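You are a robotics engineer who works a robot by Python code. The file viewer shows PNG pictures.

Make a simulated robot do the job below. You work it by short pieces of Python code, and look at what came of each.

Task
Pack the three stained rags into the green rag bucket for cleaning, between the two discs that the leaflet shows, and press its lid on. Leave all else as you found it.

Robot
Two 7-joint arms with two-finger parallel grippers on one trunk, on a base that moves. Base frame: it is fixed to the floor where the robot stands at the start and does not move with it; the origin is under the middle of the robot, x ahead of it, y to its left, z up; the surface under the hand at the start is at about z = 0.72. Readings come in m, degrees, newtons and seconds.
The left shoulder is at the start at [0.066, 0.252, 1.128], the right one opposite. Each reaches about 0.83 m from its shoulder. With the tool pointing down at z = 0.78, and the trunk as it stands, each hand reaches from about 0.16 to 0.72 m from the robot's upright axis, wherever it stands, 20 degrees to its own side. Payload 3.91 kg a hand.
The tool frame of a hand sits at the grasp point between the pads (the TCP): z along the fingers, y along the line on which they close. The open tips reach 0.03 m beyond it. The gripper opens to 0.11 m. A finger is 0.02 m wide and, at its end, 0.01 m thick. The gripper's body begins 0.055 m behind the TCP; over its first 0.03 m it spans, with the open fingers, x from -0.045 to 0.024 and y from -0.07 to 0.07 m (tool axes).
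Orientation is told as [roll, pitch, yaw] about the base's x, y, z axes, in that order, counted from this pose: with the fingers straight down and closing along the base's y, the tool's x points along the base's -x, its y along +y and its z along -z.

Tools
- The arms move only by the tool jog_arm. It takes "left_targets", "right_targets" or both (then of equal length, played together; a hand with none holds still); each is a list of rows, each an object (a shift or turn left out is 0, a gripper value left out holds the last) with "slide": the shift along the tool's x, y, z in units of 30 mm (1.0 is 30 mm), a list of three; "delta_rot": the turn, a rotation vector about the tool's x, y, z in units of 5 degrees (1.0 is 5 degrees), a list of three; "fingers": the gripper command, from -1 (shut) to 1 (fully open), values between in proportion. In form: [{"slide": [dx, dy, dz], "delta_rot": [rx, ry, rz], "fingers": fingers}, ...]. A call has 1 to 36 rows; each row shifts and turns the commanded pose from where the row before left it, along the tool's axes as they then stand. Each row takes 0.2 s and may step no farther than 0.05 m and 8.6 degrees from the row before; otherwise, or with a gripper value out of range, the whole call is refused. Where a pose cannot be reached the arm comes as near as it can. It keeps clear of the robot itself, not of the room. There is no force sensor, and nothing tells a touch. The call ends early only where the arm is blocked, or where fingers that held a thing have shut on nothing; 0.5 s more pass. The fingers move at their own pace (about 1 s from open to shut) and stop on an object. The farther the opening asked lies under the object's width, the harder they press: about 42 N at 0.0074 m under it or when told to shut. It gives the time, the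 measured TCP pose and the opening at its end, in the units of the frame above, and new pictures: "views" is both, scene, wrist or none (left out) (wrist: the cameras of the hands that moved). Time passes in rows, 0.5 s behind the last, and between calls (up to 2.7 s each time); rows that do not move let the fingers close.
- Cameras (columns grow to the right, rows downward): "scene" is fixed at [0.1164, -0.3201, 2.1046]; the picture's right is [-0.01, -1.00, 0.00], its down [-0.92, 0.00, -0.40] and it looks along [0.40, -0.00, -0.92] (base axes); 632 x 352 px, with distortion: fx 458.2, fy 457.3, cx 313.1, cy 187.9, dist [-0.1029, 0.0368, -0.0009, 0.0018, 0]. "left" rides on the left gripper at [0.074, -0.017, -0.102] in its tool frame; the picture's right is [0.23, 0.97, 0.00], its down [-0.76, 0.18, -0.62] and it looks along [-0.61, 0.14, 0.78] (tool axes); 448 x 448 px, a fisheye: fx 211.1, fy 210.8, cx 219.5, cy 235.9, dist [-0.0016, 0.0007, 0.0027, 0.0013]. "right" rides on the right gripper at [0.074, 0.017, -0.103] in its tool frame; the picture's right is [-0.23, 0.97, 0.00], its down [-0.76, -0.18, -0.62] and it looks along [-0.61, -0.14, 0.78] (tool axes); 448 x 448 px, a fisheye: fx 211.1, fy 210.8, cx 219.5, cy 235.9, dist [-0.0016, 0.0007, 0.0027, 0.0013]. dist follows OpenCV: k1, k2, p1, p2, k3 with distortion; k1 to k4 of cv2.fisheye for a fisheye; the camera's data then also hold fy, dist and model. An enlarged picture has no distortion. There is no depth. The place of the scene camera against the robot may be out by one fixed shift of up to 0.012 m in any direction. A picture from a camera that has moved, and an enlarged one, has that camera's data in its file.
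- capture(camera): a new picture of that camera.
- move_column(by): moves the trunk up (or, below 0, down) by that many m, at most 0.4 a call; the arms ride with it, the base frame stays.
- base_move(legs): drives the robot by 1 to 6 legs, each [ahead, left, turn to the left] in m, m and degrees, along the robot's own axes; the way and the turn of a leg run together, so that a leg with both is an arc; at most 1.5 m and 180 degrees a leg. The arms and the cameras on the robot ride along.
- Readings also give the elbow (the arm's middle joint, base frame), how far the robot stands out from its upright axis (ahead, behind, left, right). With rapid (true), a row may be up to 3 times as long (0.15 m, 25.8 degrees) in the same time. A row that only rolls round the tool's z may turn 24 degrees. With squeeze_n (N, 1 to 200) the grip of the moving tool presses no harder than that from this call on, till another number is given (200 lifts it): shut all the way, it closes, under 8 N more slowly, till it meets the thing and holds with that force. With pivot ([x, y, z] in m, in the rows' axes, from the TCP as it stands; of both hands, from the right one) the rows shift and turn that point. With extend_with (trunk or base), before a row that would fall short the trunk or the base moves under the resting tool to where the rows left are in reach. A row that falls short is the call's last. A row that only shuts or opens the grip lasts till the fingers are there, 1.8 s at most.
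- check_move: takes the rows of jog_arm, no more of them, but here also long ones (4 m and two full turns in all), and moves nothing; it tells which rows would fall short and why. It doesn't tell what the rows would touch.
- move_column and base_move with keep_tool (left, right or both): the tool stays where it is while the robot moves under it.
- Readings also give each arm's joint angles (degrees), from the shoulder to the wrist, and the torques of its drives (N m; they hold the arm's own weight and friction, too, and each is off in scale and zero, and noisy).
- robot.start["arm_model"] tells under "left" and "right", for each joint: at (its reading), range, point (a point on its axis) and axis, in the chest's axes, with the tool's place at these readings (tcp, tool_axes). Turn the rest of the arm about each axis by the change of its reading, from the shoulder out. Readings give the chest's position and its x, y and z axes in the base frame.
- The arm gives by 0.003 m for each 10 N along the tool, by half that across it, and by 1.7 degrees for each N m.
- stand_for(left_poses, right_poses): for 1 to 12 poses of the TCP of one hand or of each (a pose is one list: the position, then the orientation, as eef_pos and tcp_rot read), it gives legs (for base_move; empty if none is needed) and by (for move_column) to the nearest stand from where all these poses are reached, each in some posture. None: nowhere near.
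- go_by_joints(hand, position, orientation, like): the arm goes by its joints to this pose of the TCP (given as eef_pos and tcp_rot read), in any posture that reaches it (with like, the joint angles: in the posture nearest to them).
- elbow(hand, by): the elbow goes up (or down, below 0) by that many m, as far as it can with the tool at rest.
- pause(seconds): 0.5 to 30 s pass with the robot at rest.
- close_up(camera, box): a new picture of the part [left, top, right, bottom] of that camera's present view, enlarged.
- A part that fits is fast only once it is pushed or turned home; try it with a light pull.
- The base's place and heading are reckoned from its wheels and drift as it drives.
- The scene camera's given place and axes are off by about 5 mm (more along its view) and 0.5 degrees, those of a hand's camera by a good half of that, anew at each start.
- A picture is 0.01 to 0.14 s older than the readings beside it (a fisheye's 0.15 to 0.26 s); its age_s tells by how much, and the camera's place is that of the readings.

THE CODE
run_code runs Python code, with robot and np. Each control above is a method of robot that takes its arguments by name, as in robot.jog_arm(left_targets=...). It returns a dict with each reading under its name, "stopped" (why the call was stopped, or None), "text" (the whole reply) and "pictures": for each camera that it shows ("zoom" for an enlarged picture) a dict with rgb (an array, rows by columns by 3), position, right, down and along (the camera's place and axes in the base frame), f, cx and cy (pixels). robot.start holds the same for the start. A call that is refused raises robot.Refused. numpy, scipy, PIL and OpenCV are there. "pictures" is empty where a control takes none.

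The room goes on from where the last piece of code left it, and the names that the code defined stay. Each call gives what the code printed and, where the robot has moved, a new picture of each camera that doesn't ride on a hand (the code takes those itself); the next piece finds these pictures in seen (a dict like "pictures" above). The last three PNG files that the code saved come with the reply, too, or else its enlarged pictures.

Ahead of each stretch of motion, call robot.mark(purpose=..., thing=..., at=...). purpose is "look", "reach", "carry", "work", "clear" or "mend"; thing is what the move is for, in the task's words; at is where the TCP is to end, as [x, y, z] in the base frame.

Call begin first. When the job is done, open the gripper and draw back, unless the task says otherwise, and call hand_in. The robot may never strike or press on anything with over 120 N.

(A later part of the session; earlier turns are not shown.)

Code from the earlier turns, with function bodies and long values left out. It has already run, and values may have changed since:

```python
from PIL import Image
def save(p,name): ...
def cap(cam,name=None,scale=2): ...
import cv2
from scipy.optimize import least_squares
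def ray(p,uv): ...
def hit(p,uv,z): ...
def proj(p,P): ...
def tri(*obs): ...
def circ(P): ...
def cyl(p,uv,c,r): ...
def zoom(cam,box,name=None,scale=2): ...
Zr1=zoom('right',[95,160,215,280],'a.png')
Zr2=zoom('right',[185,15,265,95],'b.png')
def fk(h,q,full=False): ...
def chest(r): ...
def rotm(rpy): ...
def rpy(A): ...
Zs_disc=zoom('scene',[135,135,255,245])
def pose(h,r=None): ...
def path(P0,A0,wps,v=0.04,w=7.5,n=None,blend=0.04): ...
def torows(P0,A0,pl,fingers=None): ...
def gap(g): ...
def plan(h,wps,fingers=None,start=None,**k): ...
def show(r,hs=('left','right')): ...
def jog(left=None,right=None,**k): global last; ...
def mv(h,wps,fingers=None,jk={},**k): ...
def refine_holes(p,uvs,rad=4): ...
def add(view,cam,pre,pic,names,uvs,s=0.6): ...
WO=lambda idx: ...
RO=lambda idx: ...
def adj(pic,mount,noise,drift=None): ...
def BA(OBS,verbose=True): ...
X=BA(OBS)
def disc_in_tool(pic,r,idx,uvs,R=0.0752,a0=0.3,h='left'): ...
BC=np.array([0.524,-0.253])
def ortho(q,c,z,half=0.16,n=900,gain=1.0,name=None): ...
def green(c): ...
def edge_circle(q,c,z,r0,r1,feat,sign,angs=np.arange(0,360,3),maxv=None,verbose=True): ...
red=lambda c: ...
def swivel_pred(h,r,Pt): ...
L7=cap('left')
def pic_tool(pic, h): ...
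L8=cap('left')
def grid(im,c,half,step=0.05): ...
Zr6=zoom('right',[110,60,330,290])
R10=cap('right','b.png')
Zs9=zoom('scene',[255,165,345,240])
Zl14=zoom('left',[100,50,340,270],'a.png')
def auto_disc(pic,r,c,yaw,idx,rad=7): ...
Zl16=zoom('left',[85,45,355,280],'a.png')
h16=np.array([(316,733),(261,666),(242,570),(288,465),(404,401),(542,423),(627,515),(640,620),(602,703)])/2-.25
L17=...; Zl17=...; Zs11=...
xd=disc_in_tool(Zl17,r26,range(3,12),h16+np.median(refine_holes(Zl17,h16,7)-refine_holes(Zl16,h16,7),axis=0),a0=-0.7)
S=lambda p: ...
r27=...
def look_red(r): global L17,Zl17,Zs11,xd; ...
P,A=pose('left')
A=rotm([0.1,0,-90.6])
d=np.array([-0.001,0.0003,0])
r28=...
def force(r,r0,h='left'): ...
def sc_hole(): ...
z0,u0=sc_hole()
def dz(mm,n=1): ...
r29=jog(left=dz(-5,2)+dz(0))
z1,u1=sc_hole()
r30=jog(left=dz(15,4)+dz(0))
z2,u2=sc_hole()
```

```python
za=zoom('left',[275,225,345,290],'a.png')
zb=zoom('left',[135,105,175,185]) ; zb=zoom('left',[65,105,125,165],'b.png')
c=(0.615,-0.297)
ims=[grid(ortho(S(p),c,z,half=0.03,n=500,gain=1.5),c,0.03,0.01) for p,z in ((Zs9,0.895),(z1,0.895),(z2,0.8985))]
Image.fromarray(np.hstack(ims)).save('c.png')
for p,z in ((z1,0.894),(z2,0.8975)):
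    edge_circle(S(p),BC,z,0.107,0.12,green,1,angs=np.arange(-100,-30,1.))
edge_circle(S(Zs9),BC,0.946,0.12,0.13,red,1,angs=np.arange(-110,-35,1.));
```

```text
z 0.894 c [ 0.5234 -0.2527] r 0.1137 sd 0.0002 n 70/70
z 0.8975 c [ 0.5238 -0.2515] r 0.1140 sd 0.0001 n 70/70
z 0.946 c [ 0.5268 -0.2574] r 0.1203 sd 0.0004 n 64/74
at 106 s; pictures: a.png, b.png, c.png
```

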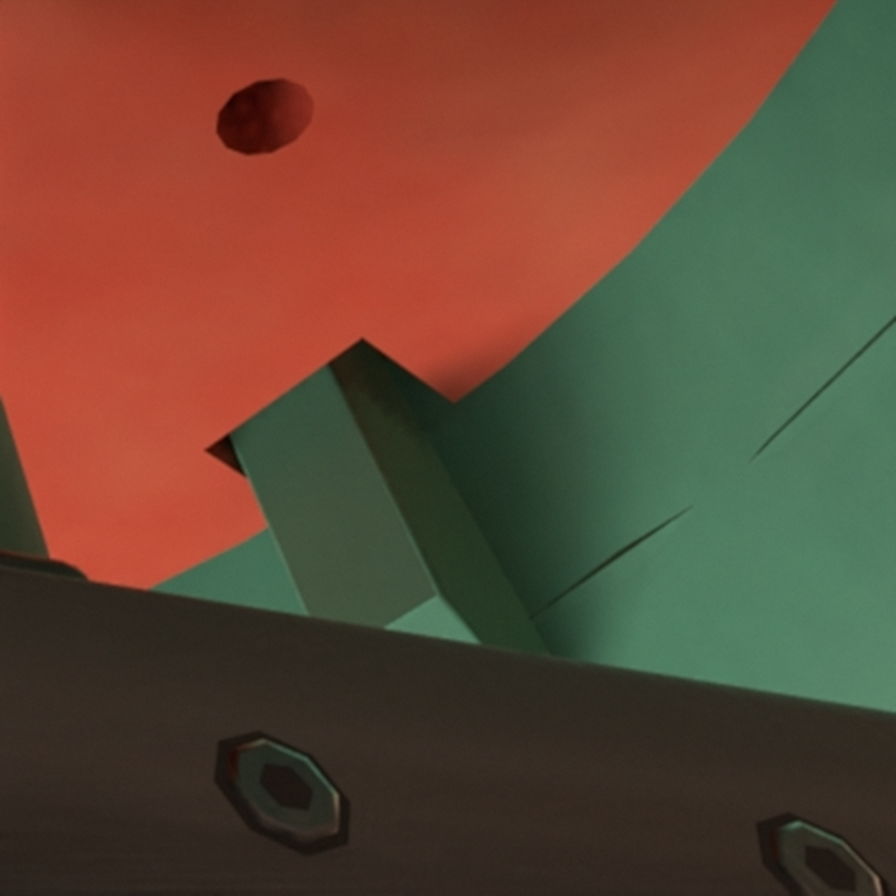

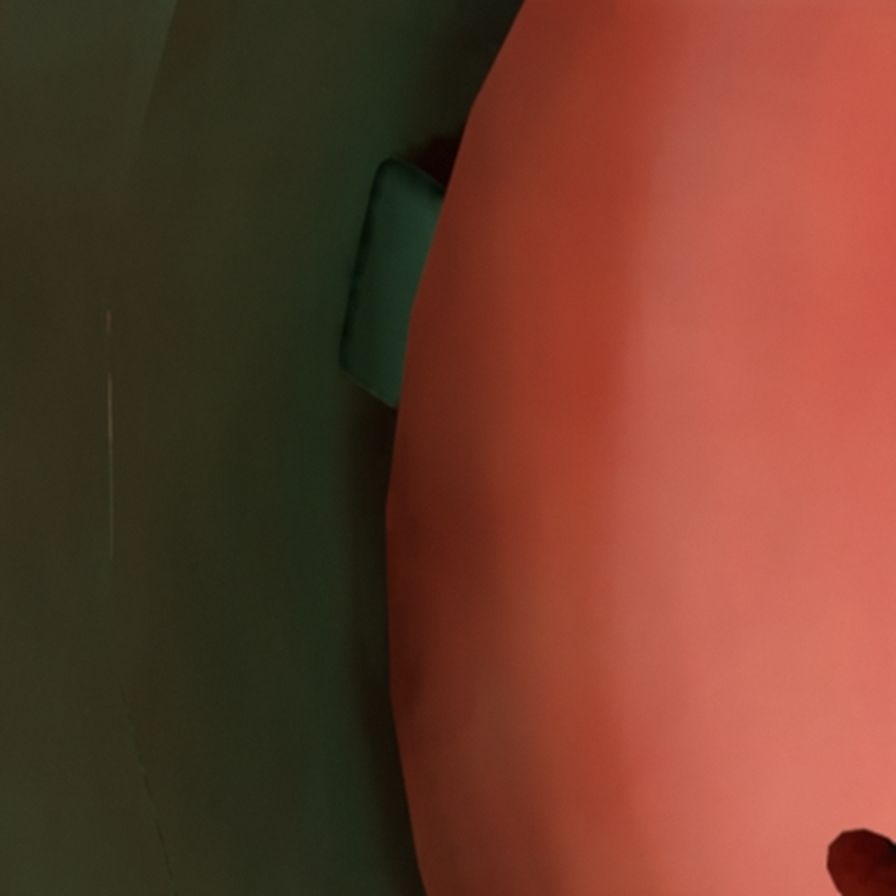

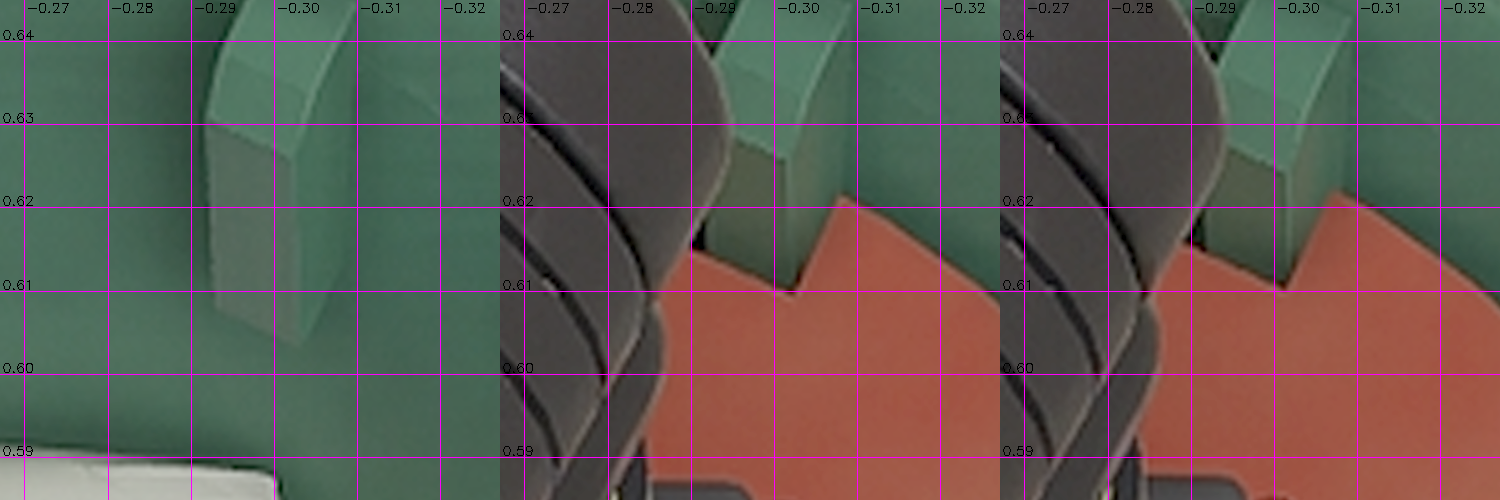

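```python
P,A=pose('left'); A=rotm([0.1,0,-90.6])
robot.mark(purpose='work',thing='red disc',at=[0.523,-0.254,0.926])
up=plan('left',[(P+[0,-0.0006,0.013],[0.2,0.1,-91.0])],start=(P,A),n=3)
P2=P+[0,-0.0006,0.013]; A2=rotm([0.2,0.1,-91.0])
dn=plan('left',[(P2+[0,0,-0.0365],None)],start=(P2,A2),n=8)
r31=jog(left=up+dn+dz(0)); z3,u3=sc_hole(); print('force',force(r31,r27),u3-u0)
look_red(r31)
zb2=zoom('left',[65,105,125,165],'a.png')
```

```text
t 108.4 stopped None chest [0.1696, -0.0993, 1.2607] base [0.1827, -0.1075, -30.6]
left [0.5227, -0.2531, 0.9277] [0.0, 0.1, -90.9] gap 0.027 elbow [0.6334, 0.0063, 1.2249] 
   q [93.2, 18.8, -110.1, 104.4, -99.5, 70.5, -152.5] tau [2.69, -2.06, -2.42, -1.02, -0.74, -1.59, 0.03]
force [ -0.8722  -6.8037 -44.5909] [0.347  1.2538]
[ 0.523  -0.2531  0.9259] [  0.0594   0.1488 -90.8954]
hole shift [[-1.2, 0.7], [-1.1, 0.9], [-1.2, 0.7], [-1.1, 0.2], [-0.1, -0.2], [-0.3, 0.6], [-0.1, 1.1], [-0.6, 0.6], [-0.7, 1.0]]
centre [ 0.5216 -0.2515  0.8947] rel TCP (base axes) [-0.0011  0.0016 -0.033 ] tool [ 0.0016 -0.0011  0.033 ] tilt [-0.7412 -0.3068] yaw -39.91446005890835 rms 0.1523493199745111
z 0.8946583362865121 c [ 0.521  -0.2523] r 0.1152 sd 0.0004 n 81/85
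z 0.945 c [ 0.522  -0.2548] r 0.1302 sd 0.0004 n 39/62
z 0.947 c [ 0.5218 -0.2534] r 0.1273 sd 0.0004 n 40/59
at 108 s; pictures: scene, b.png, c.png, a.png
```

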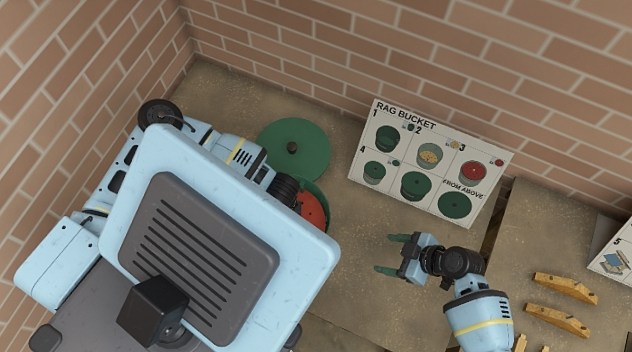

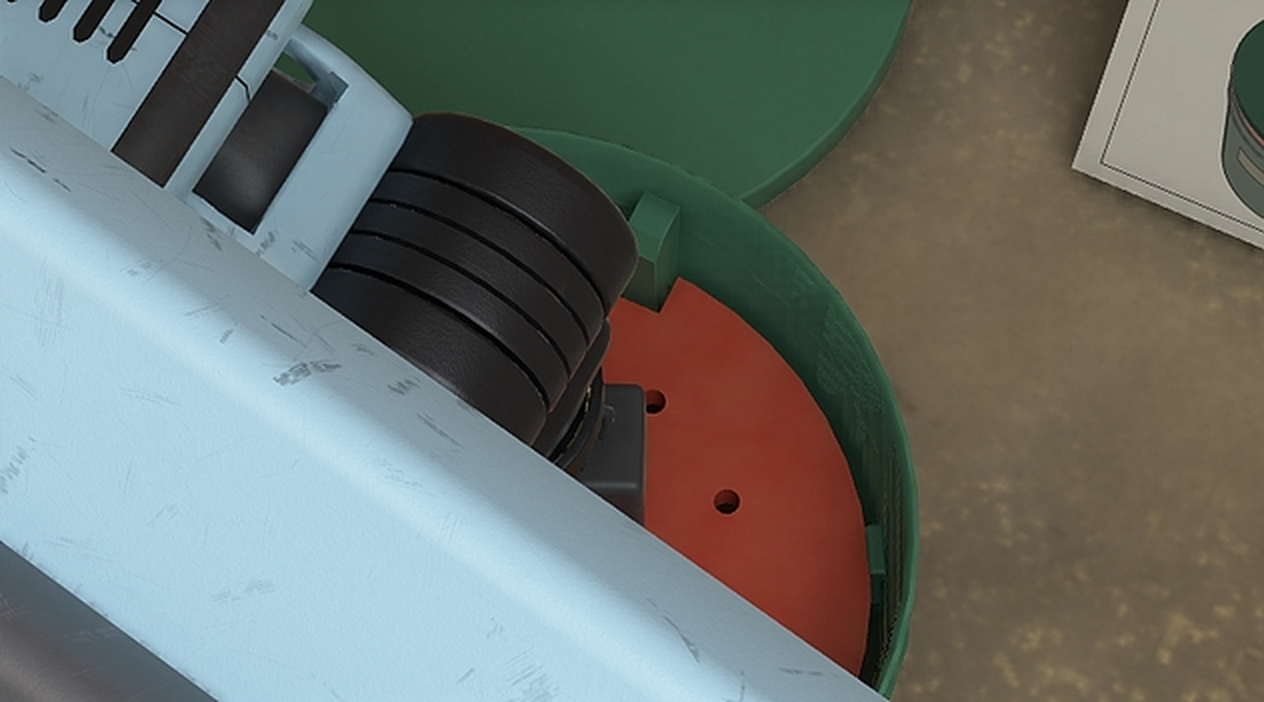

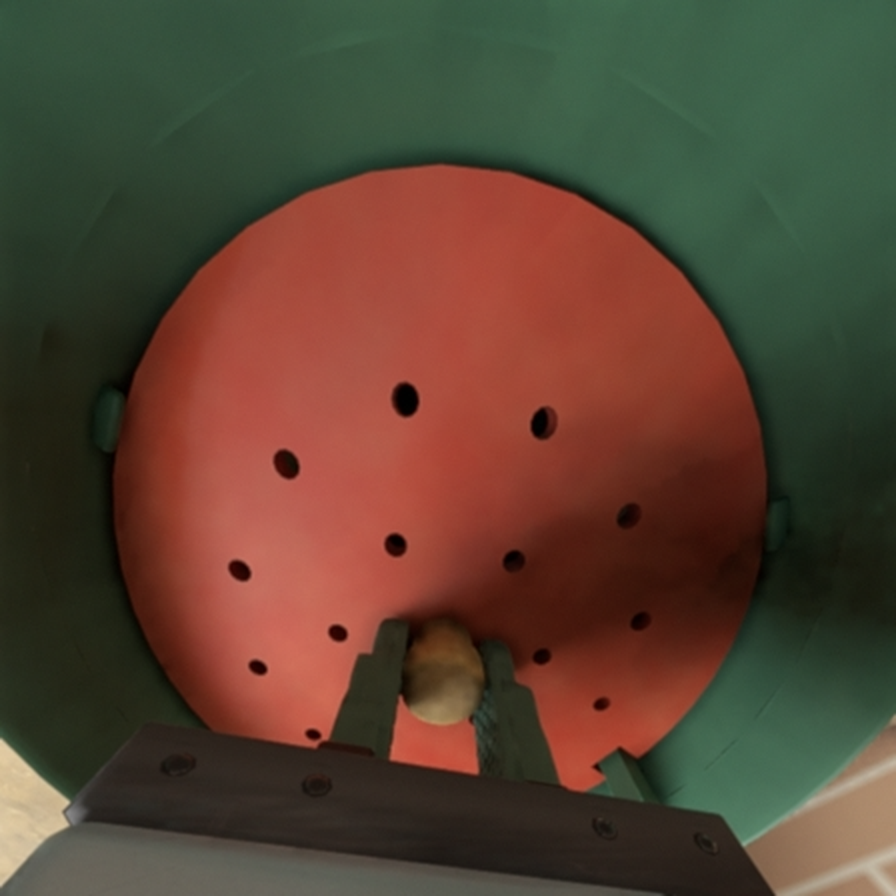

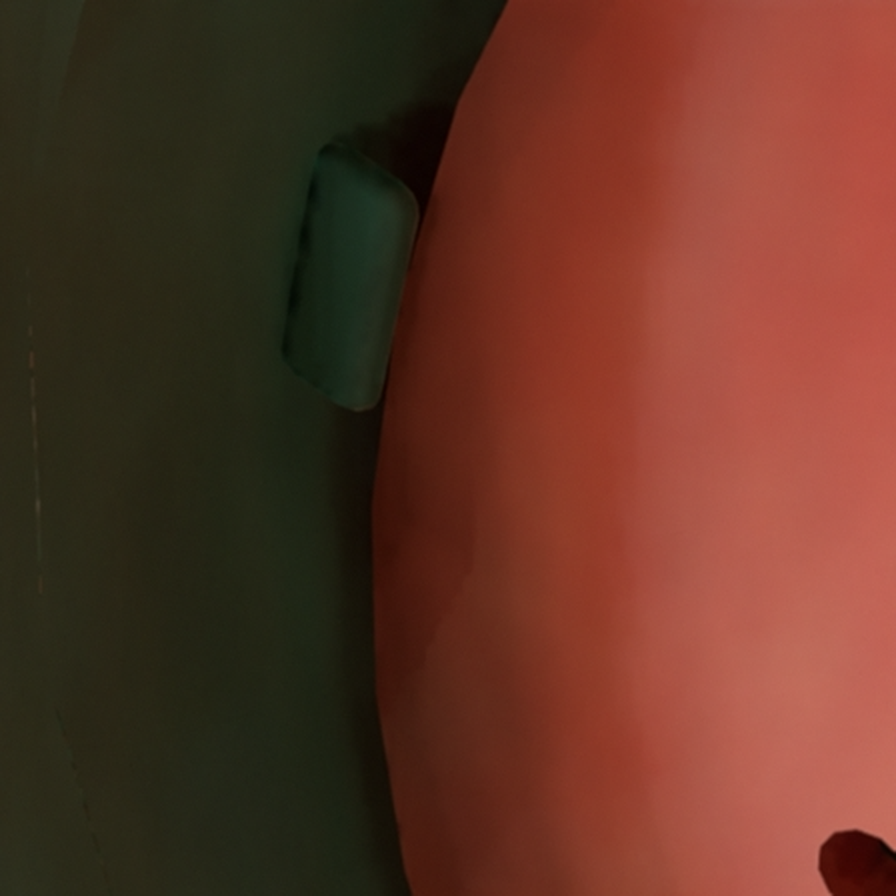

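```python
zr0=zoom('right',[160,70,310,240])
r32=jog(left=dz(22,5)+dz(0)); z4,u4=sc_hole(); print('force',force(r32,r27),u4-u3)
look_red(r32)
zb3=zoom('left',[65,105,125,165],'a.png')
```

```text
t 110.5 stopped None chest [0.1719, -0.1017, 1.2606] base [0.1826, -0.1075, -30.6]
left [0.5214, -0.253, 0.9314] [0.1, 0.4, -91.0] gap 0.0268 elbow [0.6355, 0.013, 1.2265] 
   q [93.8, 19.0, -110.0, 105.4, -99.4, 71.1, -151.8] tau [17.84, -1.12, 9.28, 1.1, -0.13, -0.12, -0.05]
force [-0.3885  0.1166  0.0103] [-1.5673 -1.6155]
[ 0.5216 -0.2529  0.9298] [  0.1114   0.5306 -90.9519]
hole shift [[-1.3, 0.7], [-0.9, 0.8], [-1.0, 0.7], [-1.1, 0.3], [-0.1, -0.2], [-0.1, 0.3], [0.4, 0.8], [-0.2, 0.8], [-0.5, 1.1]]
centre [ 0.5204 -0.2511  0.8986] rel TCP (base axes) [-0.001   0.0019 -0.0328] tool [ 0.0017 -0.0011  0.0328] tilt [-0.3648 -0.3954] yaw -39.956936558705046 rms 0.15925996395097475
z 0.898635203681464 c [ 0.5201 -0.2513] r 0.1152 sd 0.0003 n 80/84
z 0.945 c [ 0.5203 -0.2538] r 0.1283 sd 0.0004 n 42/66
z 0.947 c [ 0.5193 -0.2507] r 0.1248 sd 0.0005 n 50/65
at 111 s; pictures: scene, b.png, c.png, a.png
```

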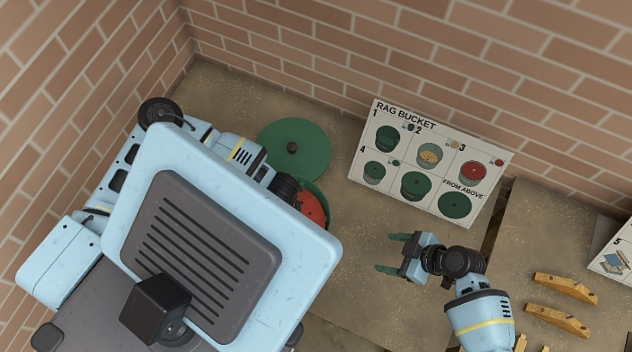

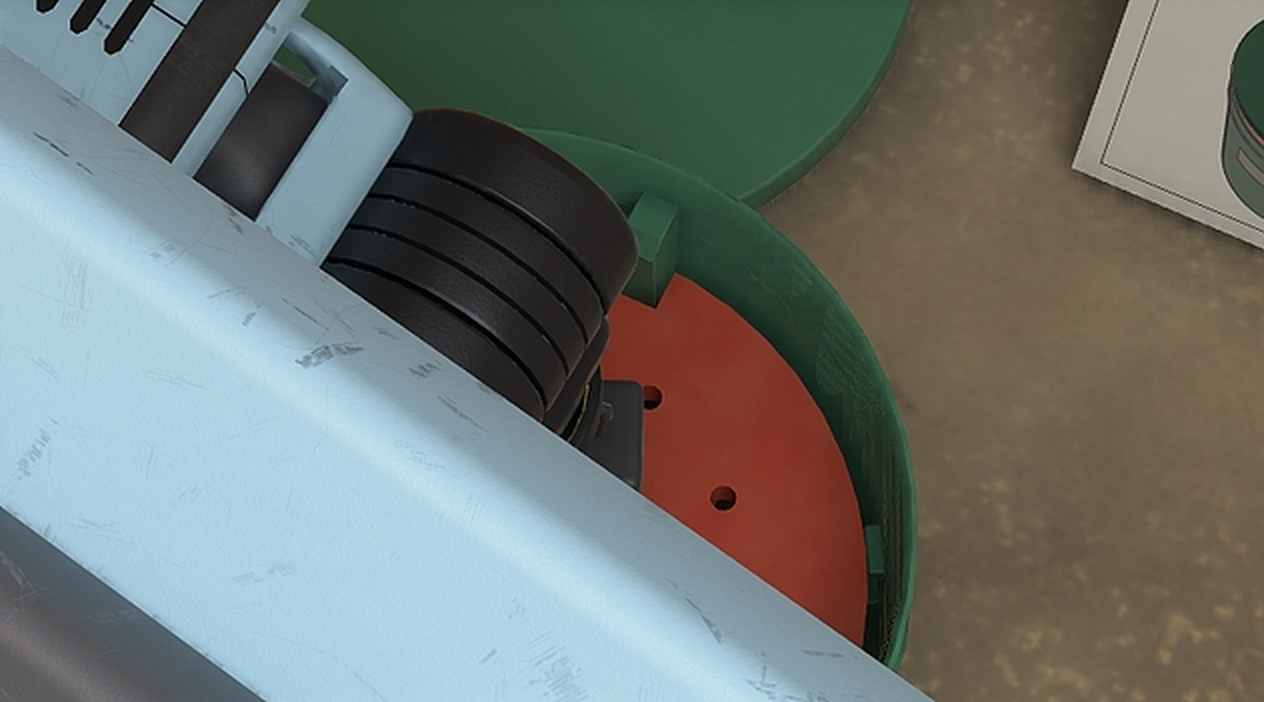

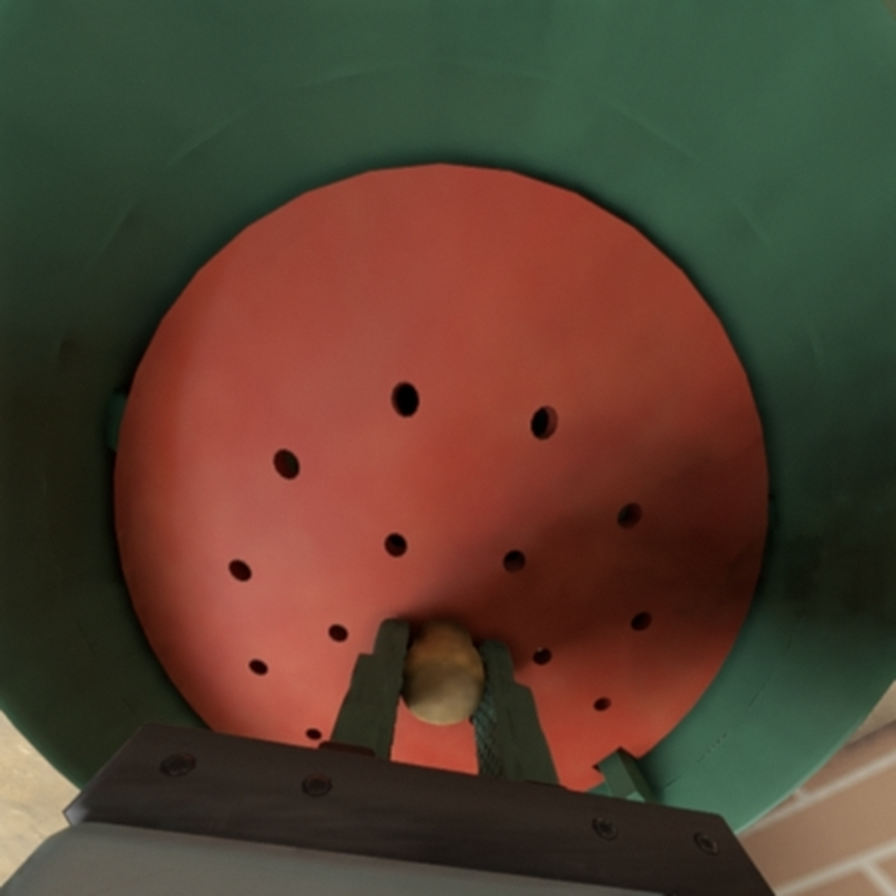

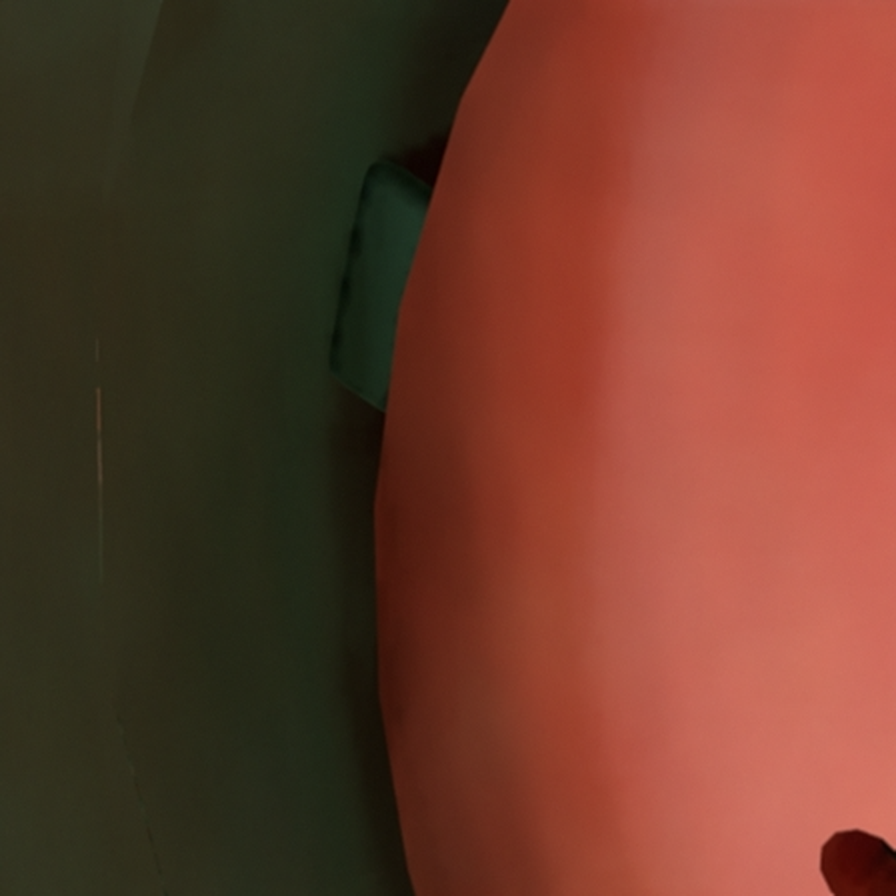

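```python
def like(pic,z):  # a zoom's intrinsics with another picture's pose
    q={k:pic[k] for k in ('position','right','down','along')}; q.update(f=z['f'],cx=z['cx'],cy=z['cy']); return q
Lm=lambda p:adj(p,X['left'],np.zeros(6)); Rm=lambda p:adj(p,X['right'],np.zeros(6))
# feature: (kind, angle rel. rib, side) side +1 = counter-clockwise
V={}
V['Zr1']=[(Rm(Zr1),[(('li',-60,-1),(196,158)),(('li',-60,1),(281,285)),(('lb',-60,-1),(222,137)),(('lb',-60,1),(303,257)),(('lw',-60,-1),(134,184)),(('lw',-60,1),(220,303)),
   (('bw',-60,-1),(93,245)),(('bw',-60,1),(157,329)),(('rt',0,-1),(676,676)),(('rt',0,1),(741,683)),(('rb',0,-1),(713,499)),(('rb',0,1),(768,506))]),
   (Rm(Zr2),[(('li',180,1),(340,508)),(('li',180,-1),(493,553)),(('lb',180,1),(343,531)),(('lb',180,-1),(488,574)),(('lw',180,1),(351,377)),(('lw',180,-1),(514,428)),(('bw',180,1),(379,309)),(('bw',180,-1),(499,348))])]
V['Zr6']=[(Rm(Zr6),[(('li',180,1),(524,171)),(('li',180,-1),(599,208)),(('lw',180,1),(543,119)),(('bw',180,1),(569,104)),(('bw',180,-1),(623,132)),
   (('li',-60,-1),(193,531)),(('li',-60,1),(217,588)),(('lw',-60,-1),(170,537)),(('lw',-60,1),(194,593)),(('lb',-60,1),(227,583)),(('bw',-60,-1),(156,565)),(('bw',-60,1),(172,601)),
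   (('rb',0,-1),(369,690)),(('rb',0,1),(391,696)),(('rt',0,-1),(354,760)),(('rt',0,1),(377,767)),(('li',60,-1),(560,694)),(('lw',60,-1),(572,708)),(('bw',60,-1),(587,722))])]
V['r8']=[(Lm(like(L8,Zl17)),[(('li',180,1),(693,324)),(('li',180,-1),(755,412)),(('lb',180,1),(678,333)),(('lb',180,-1),(728,413)),(('lw',180,1),(757,258)),(('lw',180,-1),(808,359)),(('bw',180,1),(838,243)),(('bw',180,-1),(872,322)),
   (('li',-60,-1),(118,596)),(('li',-60,1),(141,667)),(('lb',-60,-1),(137,585)),(('lb',-60,1),(159,651)),(('lw',-60,-1),(73,595)),(('lw',-60,1),(102,661)),(('bw',-60,-1),(30,631)),(('bw',-60,1),(57,678))])]
V['r7']=[(Lm(like(L7,Zl17)),[(('lw',180,1),(660,305)),(('lw',180,-1),(701,378)),(('bw',180,1),(706,301)),(('bw',180,-1),(735,353)),(('lw',-60,-1),(147,558)),(('lw',-60,1),(161,617)),(('bw',-60,-1),(120,581)),(('bw',-60,1),(132,622))])]
V['press']=[(Lm(zb2),[(('bw',180,-1),(324,138)),(('bw',180,1),(281,360))]),(Lm(like(zb2,Zl17)),[(('bw',60,1),(790,495)),(('bw',60,-1),(785,548))])]
V['lift1']=[(Lm(zb),[(('bw',180,-1),(384,153)),(('bw',180,1),(338,368))]),(Lm(za),[(('rt',0,1),(437,597))])]
V['S']=[(S(z2),[(('rt',0,-1),(655,263))])]
names=['th','rl','wl','zl','zlb','rw','wb','zb','rr','wr','zrt','zrb']; p0=np.array([-24.8,.103,.012,.886,.876,.117,.008,.90,.103,.0052,.924,.87])
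def bpt(p,f):
    d=dict(zip(names,p)); k,a,s=f
    r,w,z={'li':(d['rl'],d['wl'],d['zl']),'lb':(d['rl'],d['wl'],d['zlb']),'lw':(d['rw'],d['wl'],d['zl']),'bw':(d['rw']+0.0003+0.094*(d['zb']-d['zl']),d['wb'],d['zb']),'rt':(d['rr'],d['wr'],d['zrt']),'rb':(d['rr'],d['wr'],d['zrb'])}[k]
    t=np.radians(d['th']+a); return [BC[0]+r*np.cos(t)-s*w*np.sin(t),BC[1]+r*np.sin(t)+s*w*np.cos(t),z]
vk=list(V)
def res(x):
    out=[]
    for i,k in enumerate(vk):
        n=x[12+6*i:18+6*i]; out.append(n/np.r_[[.003,.003,.002],[.003]*3])
        for pic,fs in V[k]:
            if k=='Zr1': pic=adj(pic,np.zeros(6),X['vR1'],X['drift'])
            out.append((proj(adj(pic,np.zeros(6),n),[bpt(x[:12],f) for f,_ in fs]).reshape(-1,2)-(np.array([u for _,u in fs])/2-.25)).ravel()/0.7)
    return np.concatenate(out)
s=least_squares(res,np.r_[p0,np.zeros(6*len(vk))],x_scale=np.r_[1,[.003]*(11+6*len(vk))],loss='soft_l1')
print(dict(zip(names,np.round(s.x[:12],4))),np.std(s.fun))
for i,k in enumerate(vk): print(k,s.x[12+6*i:18+6*i])
hp=np.array([(313,734),(258,667),(239,570),(286,464),(405,399),(543,423),(629,516),(641,621),(602,704)])/2-.25
xp=disc_in_tool(like(zb2,Zl17),r31,range(3,12),hp,a0=-0.7); print('disc top at press',xp[:3]+s.x[12+6*4:15+6*4])
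Image.fromarray(Zl14['rgb'][355:400,245:290]).resize((900,900),Image.BICUBIC).save('a.png')
Image.fromarray(Zs_disc['rgb'][130:230,150:280]).resize((1300,1000),Image.BICUBIC).save('b.png')
```

```text
{'th': np.float64(-25.3479), 'rl': np.float64(0.1052), 'wl': np.float64(0.0121), 'zl': np.float64(0.8802), 'zlb': np.float64(0.8693), 'rw': np.float64(0.1176), 'wb': np.float64(0.0079), 'zb': np.float64(0.8964), 'rr': np.float64(0.1058), 'wr': np.float64(0.0059), 'zrt': np.float64(0.9206), 'zrb': np.float64(0.8647)} 1.054683311218388
Zr1 [-0.0009  0.0002  0.0002  0.0021  0.0011 -0.0028]
Zr6 [-0.0006  0.0018 -0.0012 -0.0011  0.0007 -0.0016]
r8 [-0.0008 -0.0015  0.0009  0.0001  0.0011 -0.0009]
r7 [-0.0012  0.0002  0.0008  0.0002  0.0008  0.0013]
press [ 0.002  -0.0011  0.0003  0.0006  0.0001  0.0011]
lift1 [ 0.0015  0.0001 -0.0015  0.0007 -0.0002  0.0038]
S [ 0.0008 -0.0006  0.0001 -0.0007 -0.0012 -0.0003]
centre [ 0.5218 -0.2508  0.8957] rel TCP (base axes) [-0.0009  0.0023 -0.032 ] tool [ 0.0023 -0.0009  0.032 ] tilt [-0.4799  0.0873] yaw -40.18528999795531 rms 0.1278596429885708
disc top at press [ 0.5238 -0.2519  0.896 ]
at 111 s; pictures: a.png, b.png
```

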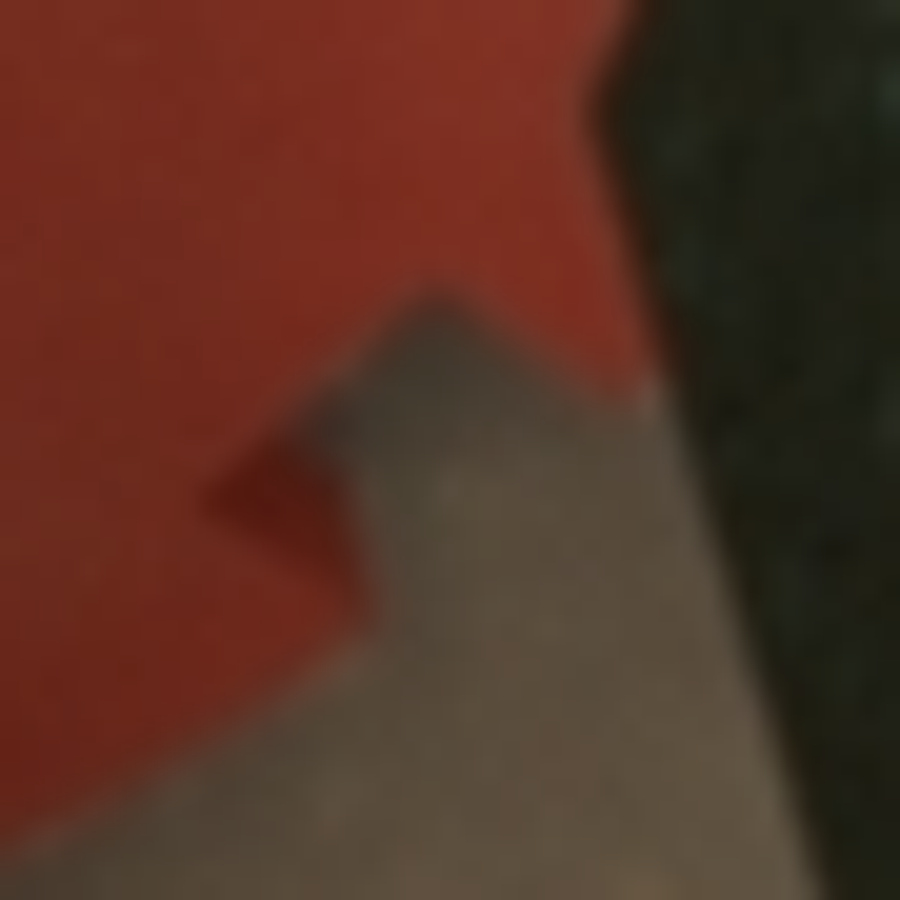

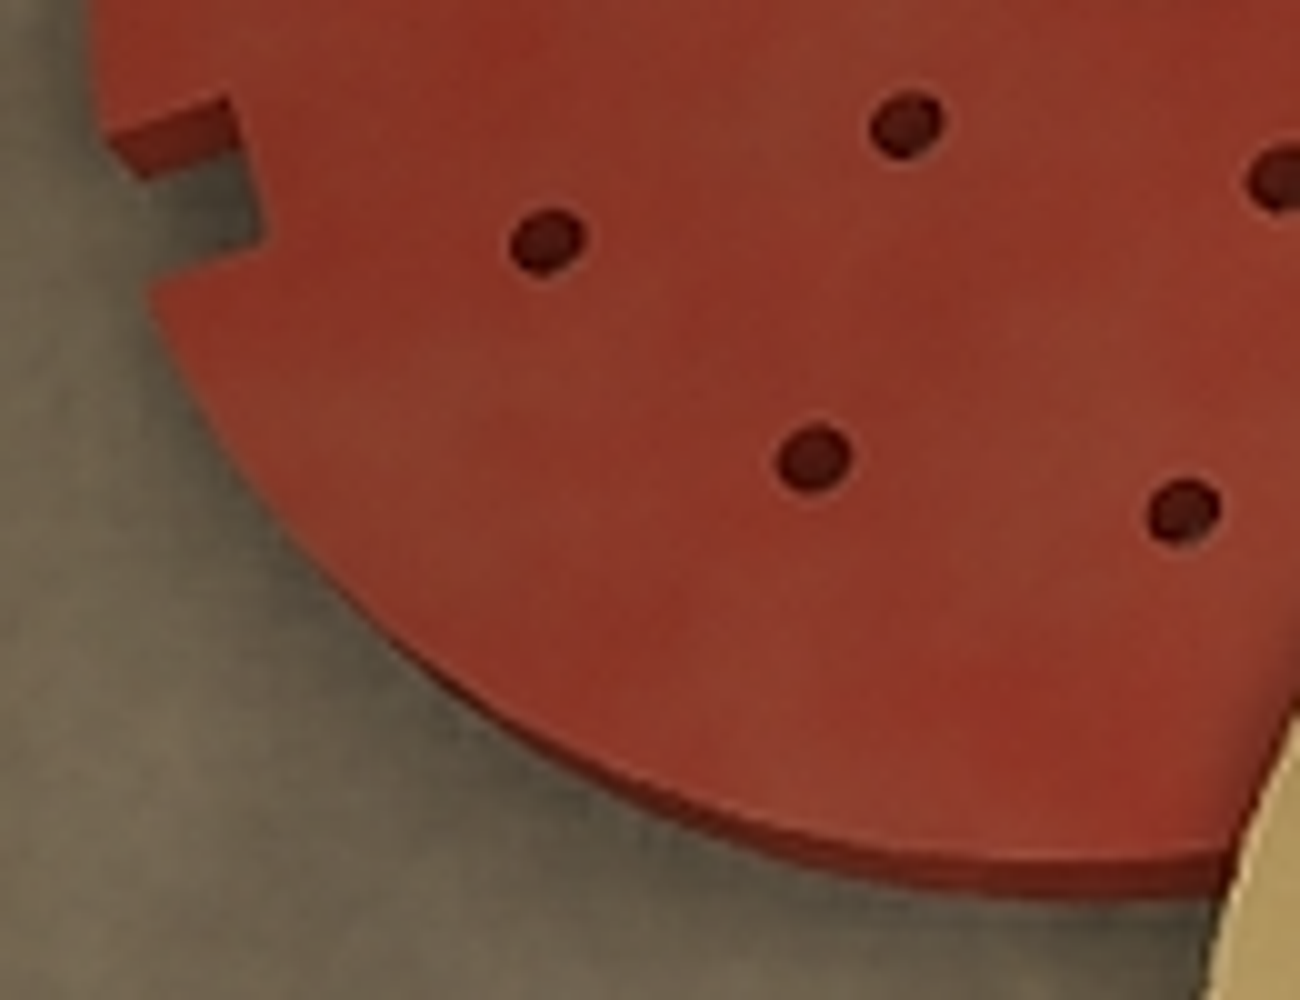

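```python
q=S(Zs_disc); top=hit(q,(150+10.3-.5,130+13.7-.5),0.7305)
for t in (0.008,0.010,0.012,0.014): print(t,(proj(q,top-[0,0,t])-[149.5,129.5])*10)
pB=s.x[:12]; dB=dict(zip(names,pB)); nv={k:s.x[12+6*i:18+6*i] for i,k in enumerate(vk)}
def box(ang,r0,r1,w,z0,z1):
    t=np.radians(dB['th']+ang); C=np.array([[BC[0]+r*np.cos(t)-sg*w*np.sin(t),BC[1]+r*np.sin(t)+sg*w*np.cos(t),z] for z in (z1,z0) for r,sg in ((r0,-1),(r0,1),(r1,1),(r1,-1))]); return C
def draw(q,C,pad=14,size=520):
    uv=proj(q,C); c=uv.mean(0); hw=np.abs(uv-c).max()*1.5; k=size/(2*hw)
    M=np.array([[k,0,size/2-k*c[0]],[0,k,size/2-k*c[1]]]); im=cv2.warpAffine(np.asarray(q['rgb']).astype(np.uint8),M,(size,size),flags=cv2.INTER_CUBIC)
    im=(255*(im/255.)**0.55).astype(np.uint8); raw=im.copy(); p=((uv-c)*k+size/2).astype(int)
    for i in range(4):
        cv2.line(im,tuple(map(int,p[i])),tuple(map(int,p[(i+1)%4])),(255,255,0),1)
    for a,b in ((0,4),(1,5),(4,5)): cv2.line(im,tuple(map(int,p[a])),tuple(map(int,p[b])),(0,255,255),1)
    return np.vstack([raw,im])
C=box(180,0.1135,0.1194,0.008,0.8924,0.8964)
Z=np.zeros(6)
Image.fromarray(np.hstack([draw(adj(adj(Rm(Zr2),Z,X['vR1'],X['drift']),Z,nv['Zr1']),C),draw(adj(adj(Rm(Zr1),Z,X['vR1'],X['drift']),Z,nv['Zr1']),box(-60,0.1135,0.1194,0.008,0.8924,0.8964)),draw(adj(Lm(zb2),Z,nv['press']),C)])).save('a.png')
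```

```text
0.008 [128.3076 168.0905]
0.01 [134.6153 175.8366]
0.012 [140.9075 183.5637]
0.014 [147.1842 191.2717]
at 111 s; pictures: a.png
```

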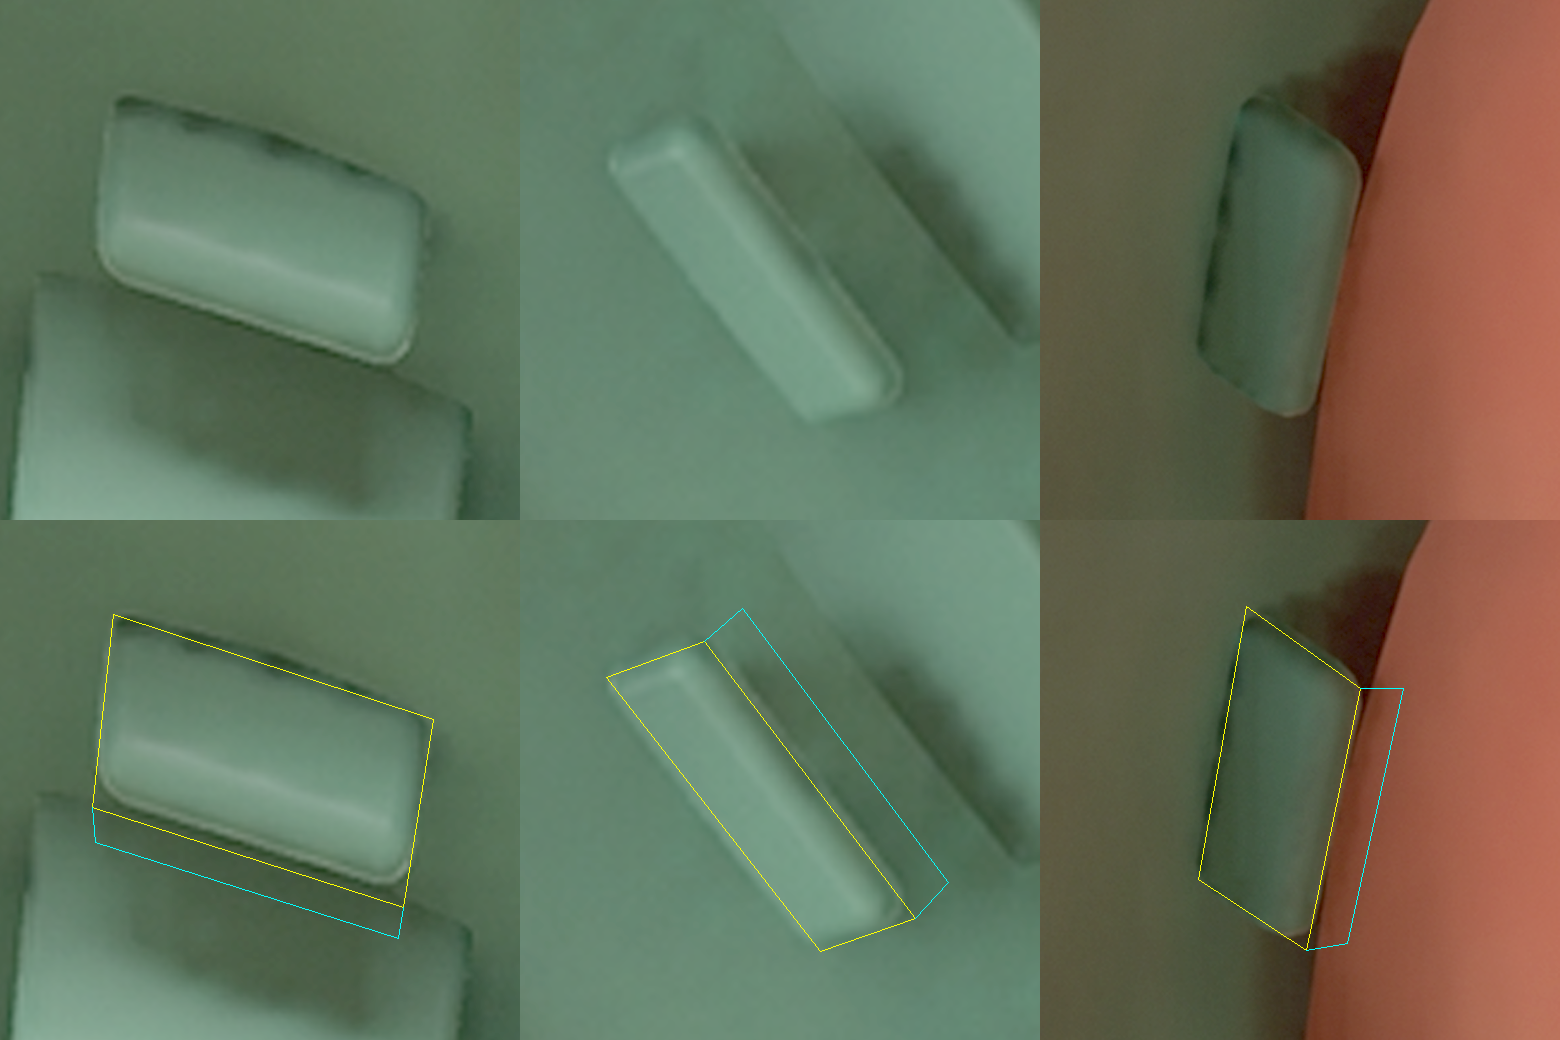

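```python
qa=Lm(za); qs=S(z2)
# scene pixels from the ortho picture (z=0.8985)
def o2p(px,py,z,c=(0.615,-0.297),half=0.03,n=500): return np.array([c[0]+half-py/(n-1)*2*half,c[1]+half-px/(n-1)*2*half,z])
un=proj(qs,o2p(285,290,.8985)); ur=proj(qs,o2p(287,171,.8985)); uo=proj(qs,o2p(334,191,.8985))
Pn=tri((qa,(205/2,449/2)),(qs,un)); Pr=tri((qa,(328/2,662/2)),(qs,ur)); print(Pn,Pr,Pr[0]-Pn[0])
q=adj(Rm(Zr6),np.zeros(6),nv['Zr6'])
for z in (0.943,0.946,0.949): edge_circle(q,BC,z,0.118,0.135,red,1)
for z in (0.745,0.75): edge_circle(q,BC,z,0.092,0.108,green,1)
```

```text
(array([ 0.6095, -0.3013,  0.9   ]), [0.0, 0.0]) (array([ 0.6138, -0.3018,  0.9239]), [0.0001, 0.0001]) [ 0.0043 -0.0005  0.0239]
z 0.943 c [ 0.5255 -0.253 ] r 0.1297 sd 0.0003 n 55/57
z 0.946 c [ 0.524  -0.2529] r 0.1274 sd 0.0003 n 51/53
z 0.949 c [ 0.5226 -0.2528] r 0.1252 sd 0.0003 n 47/51
z 0.745 c [ 0.5256 -0.2542] r 0.1016 sd 0.0003 n 81/110
z 0.75 c [ 0.5245 -0.2542] r 0.1003 sd 0.0004 n 82/116
at 111 s; pictures: none, as the robot has not moved
```

```python
robot.mark(purpose='work',thing='red disc',at=[0.523,-0.254,0.927])
P,A=pose('left'); A=rotm([0.1,0.1,-91.0])
P2=P+[0.0004,-0.0003,0.044]
rows=plan('left',[(P2,None)],start=(P,A),n=5)+plan('left',[(P2+[0,0,-0.044],None)],start=(P2,A),n=6)
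def probe(rows,tag):
    r=jog(left=rows); z,u=sc_hole(); b=zoom('left',[65,105,125,165]); LOG.append((tag,r,z,b)); print(tag,'force',force(r,r27),'hole',u-u3,'z',pic_tool(b,'left')[0]); return r
LOG=[]
r=probe(rows+dz(-3.8-4,3)+dz(0),'over4')
if r['stopped'] is None and r['left_eef_pos'][2]<0.934:
    probe(dz(-19,4)+dz(0,2),'over23')
    probe(dz(21,4)+dz(0),'over2')
    probe(dz(3.5,2)+dz(0),'pull1.5')
def strip(name='a.png'):
    ims=[(255*(np.asarray(b['rgb'])[40:240,120:260]/255.)**0.6).astype(np.uint8) for b in [zb2,zb3]+[l[3] for l in LOG]]
    im=Image.fromarray(np.hstack(ims)); im.resize((im.width*2,im.height*2),Image.BICUBIC).save(name)
strip()
```

```text
t 113.7 stopped None chest [0.1706, -0.1003, 1.2614] base [0.1826, -0.1075, -30.6]
left [0.5226, -0.2544, 0.9272] [0.0, 0.3, -90.9] gap 0.0268 elbow [0.6348, 0.0129, 1.2251] 
   q [93.4, 18.7, -110.5, 104.6, -99.4, 70.3, -152.3] tau [14.37, -1.3, 6.55, 0.25, -0.27, -0.72, -0.12]
over4 force [  0.0353  -2.4233 -11.1979] hole [-0.5329  0.1023] z [ 0.5216 -0.2535  0.9257]
t 114.9 stopped None chest [0.1684, -0.0994, 1.2607] base [0.1827, -0.1075, -30.6]
left [0.5226, -0.2545, 0.9272] [0.0, 0.3, -90.9] gap 0.0268 elbow [0.6356, 0.0119, 1.2237] 
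   q [93.1, 18.6, -110.3, 103.9, -99.3, 70.4, -152.8] tau [-1.29, -3.19, -5.27, -1.38, -1.04, -2.46, 0.03]
over23 force [ -1.7134 -10.5893 -56.8929] hole [-0.4909  0.102 ] z [ 0.5216 -0.2536  0.9256]
t 116.1 stopped None chest [0.1719, -0.0999, 1.2618] base [0.1826, -0.1076, -30.6]
left [0.5226, -0.2545, 0.9272] [0.0, 0.3, -90.9] gap 0.0268 elbow [0.6348, 0.0105, 1.2279] 
   q [93.4, 18.9, -110.3, 104.8, -99.6, 70.4, -152.1] tau [15.72, -1.6, 7.84, -0.24, -0.29, -0.31, 0.0]
over2 force [ 0.6531 -3.4819 -8.2813] hole [-0.4392  0.0906] z [ 0.5217 -0.2535  0.9256]
t 116.8 stopped None chest [0.1721, -0.1001, 1.2619] base [0.1826, -0.1076, -30.6]
left [0.5226, -0.2545, 0.9272] [0.0, 0.3, -90.9] gap 0.0268 elbow [0.6348, 0.0105, 1.2279] 
   q [93.4, 18.9, -110.3, 104.9, -99.6, 70.4, -152.1] tau [18.55, -0.7, 10.15, -0.2, -0.22, -0.02, -0.1]
pull1.5 force [ 1.8003 -1.9265  0.0003] hole [-0.4602  0.077 ] z [ 0.5217 -0.2535  0.9257]
at 117 s; pictures: scene, a.png
```

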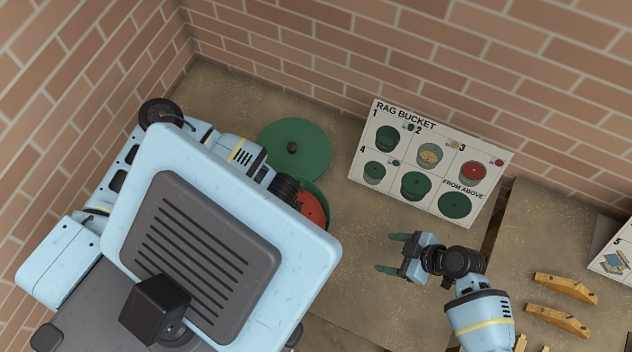

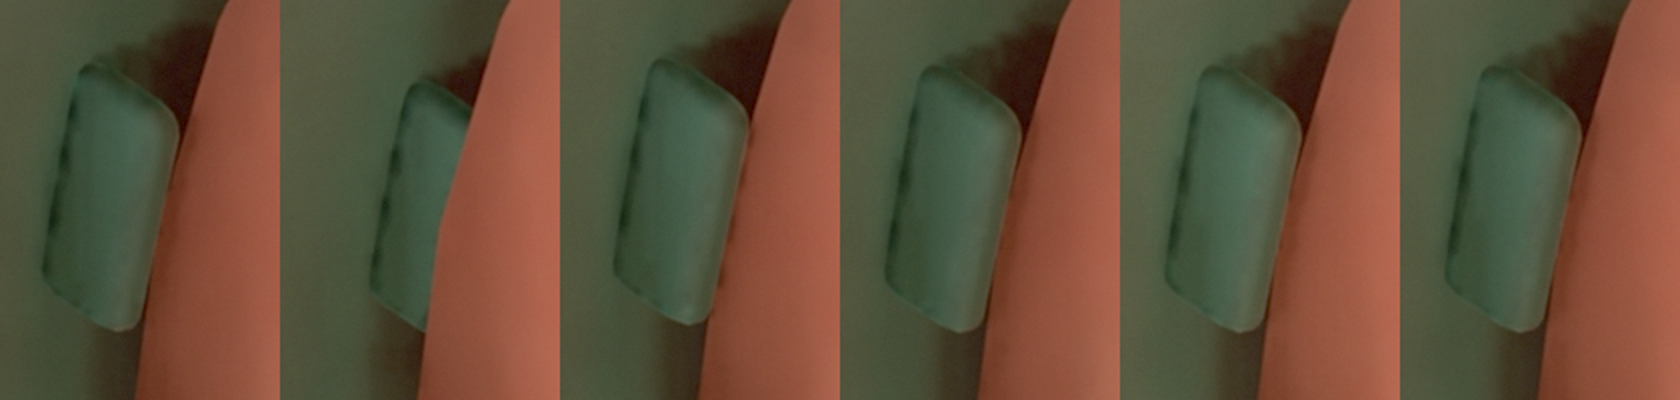

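```python
LOG=LOG[-1:]
probe(dz(1.6,1)+dz(0),'pull3.1'); strip()
```

```text
t 117.7 stopped None chest [0.1719, -0.1001, 1.262] base [0.1826, -0.1076, -30.6]
left [0.523, -0.2543, 0.9281] [0.1, 0.5, -91.0] gap 0.0268 elbow [0.6332, 0.011, 1.2257] 
   q [93.5, 18.7, -110.2, 104.7, -99.3, 70.7, -152.2] tau [18.44, -0.66, 9.44, -0.26, -0.22, -0.07, -0.06]
pull3.1 force [ 2.0593 -1.6039 -0.9995] hole [ 0.0092 -1.7151] z [ 0.5225 -0.2538  0.928 ]
at 118 s; pictures: scene, a.png
```

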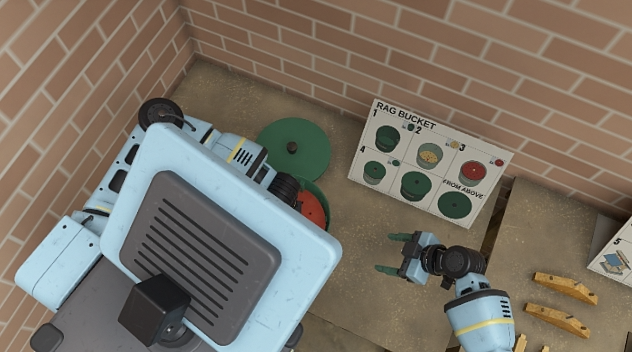

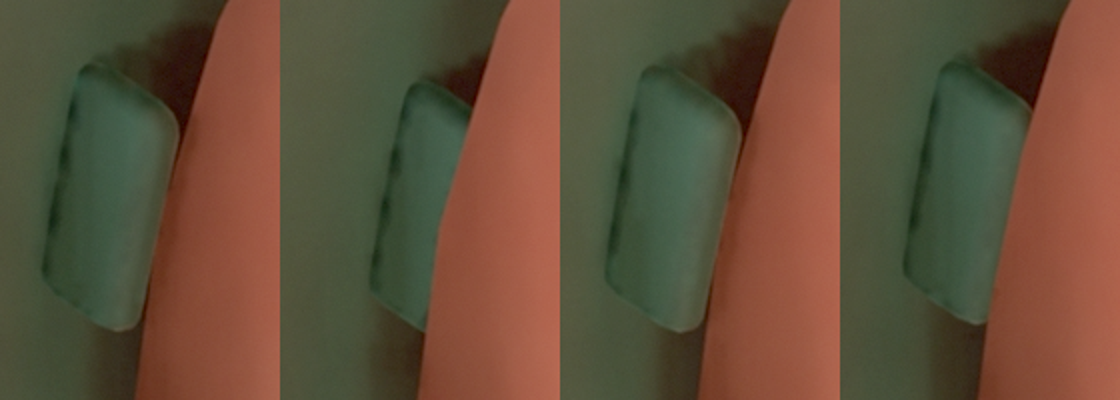

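```python
def shift(a,b,box):
    x0,y0,x1,y1=box; f=lambda p:cv2.cvtColor(np.asarray(p['rgb']).astype(np.uint8),cv2.COLOR_RGB2GRAY).astype(np.float32)
    A=f(a)[y0:y1,x0:x1]; B=f(b); W=np.array([[1,0,x0],[0,1,y0]],np.float32)
    _,W=cv2.findTransformECC(A,B,W,cv2.MOTION_TRANSLATION,(3,100,1e-6),None,1); return np.round(W[:,2]-[x0,y0],2)
for n,z in (('before',Zs9),('press1',z1),('pull1',z2),('press2',z3),('pull2',z4),('press3',LOG[0][2]),('pull3',LOG[1][2])):
    o=[n,'rib',shift(z1,z,(322,95,345,133)),'bead',shift(z1,z,(437,257,448,292)),'rim',shift(z1,z,(420,150,468,290))]
    if n!='before': o+=['hole',shift(z1,z,(350,238,376,262)),'edge',shift(z1,z,(345,140,432,240))]
    print(*o)
print('white corner',tri((Rm(R10),(335/2,375/2)),(S(Zs9),proj(S(Zs9),[0.588,-0.30,0.895]))))
zoom('scene',[452,147,508,192],'a.png'); zoom('scene',[408,133,464,178],'b.png'); zoom('scene',[365,115,421,160],'c.png');
```

```text
Traceback (most recent call last):
  File "code57", line 6, in <module>
    o=[n,'rib',shift(z1,z,(322,95,345,133)),'bead',shift(z1,z,(437,257,448,292)),'rim',shift(z1,z,(420,150,468,290))]
                                                   ~~~~~^^^^^^^^^^^^^^^^^^^^^^^^
  File "code57", line 4, in shift
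    _,W=cv2.findTransformECC(A,B,W,cv2.MOTION_TRANSLATION,(3,100,1e-6),None,1); return np.round(W[:,2]-[x0,y0],2)
        ~~~~~~~~~~~~~~~~~~~~^^^^^^^^^^^^^^^^^^^^^^^^^^^^^^^^^^^^^^^^^^^^^^^^^^
cv2.error: OpenCV(4.12.0) /io/opencv/modules/video/src/ecc.cpp:589: error: (-7:Iterations do not converge) The algorithm stopped before its convergence. The correlation is going to be minimized. Images may be uncorrelated or non-overlapped in function 'findTransformECC'
at 118 s; pictures: none, as the robot has not moved
```

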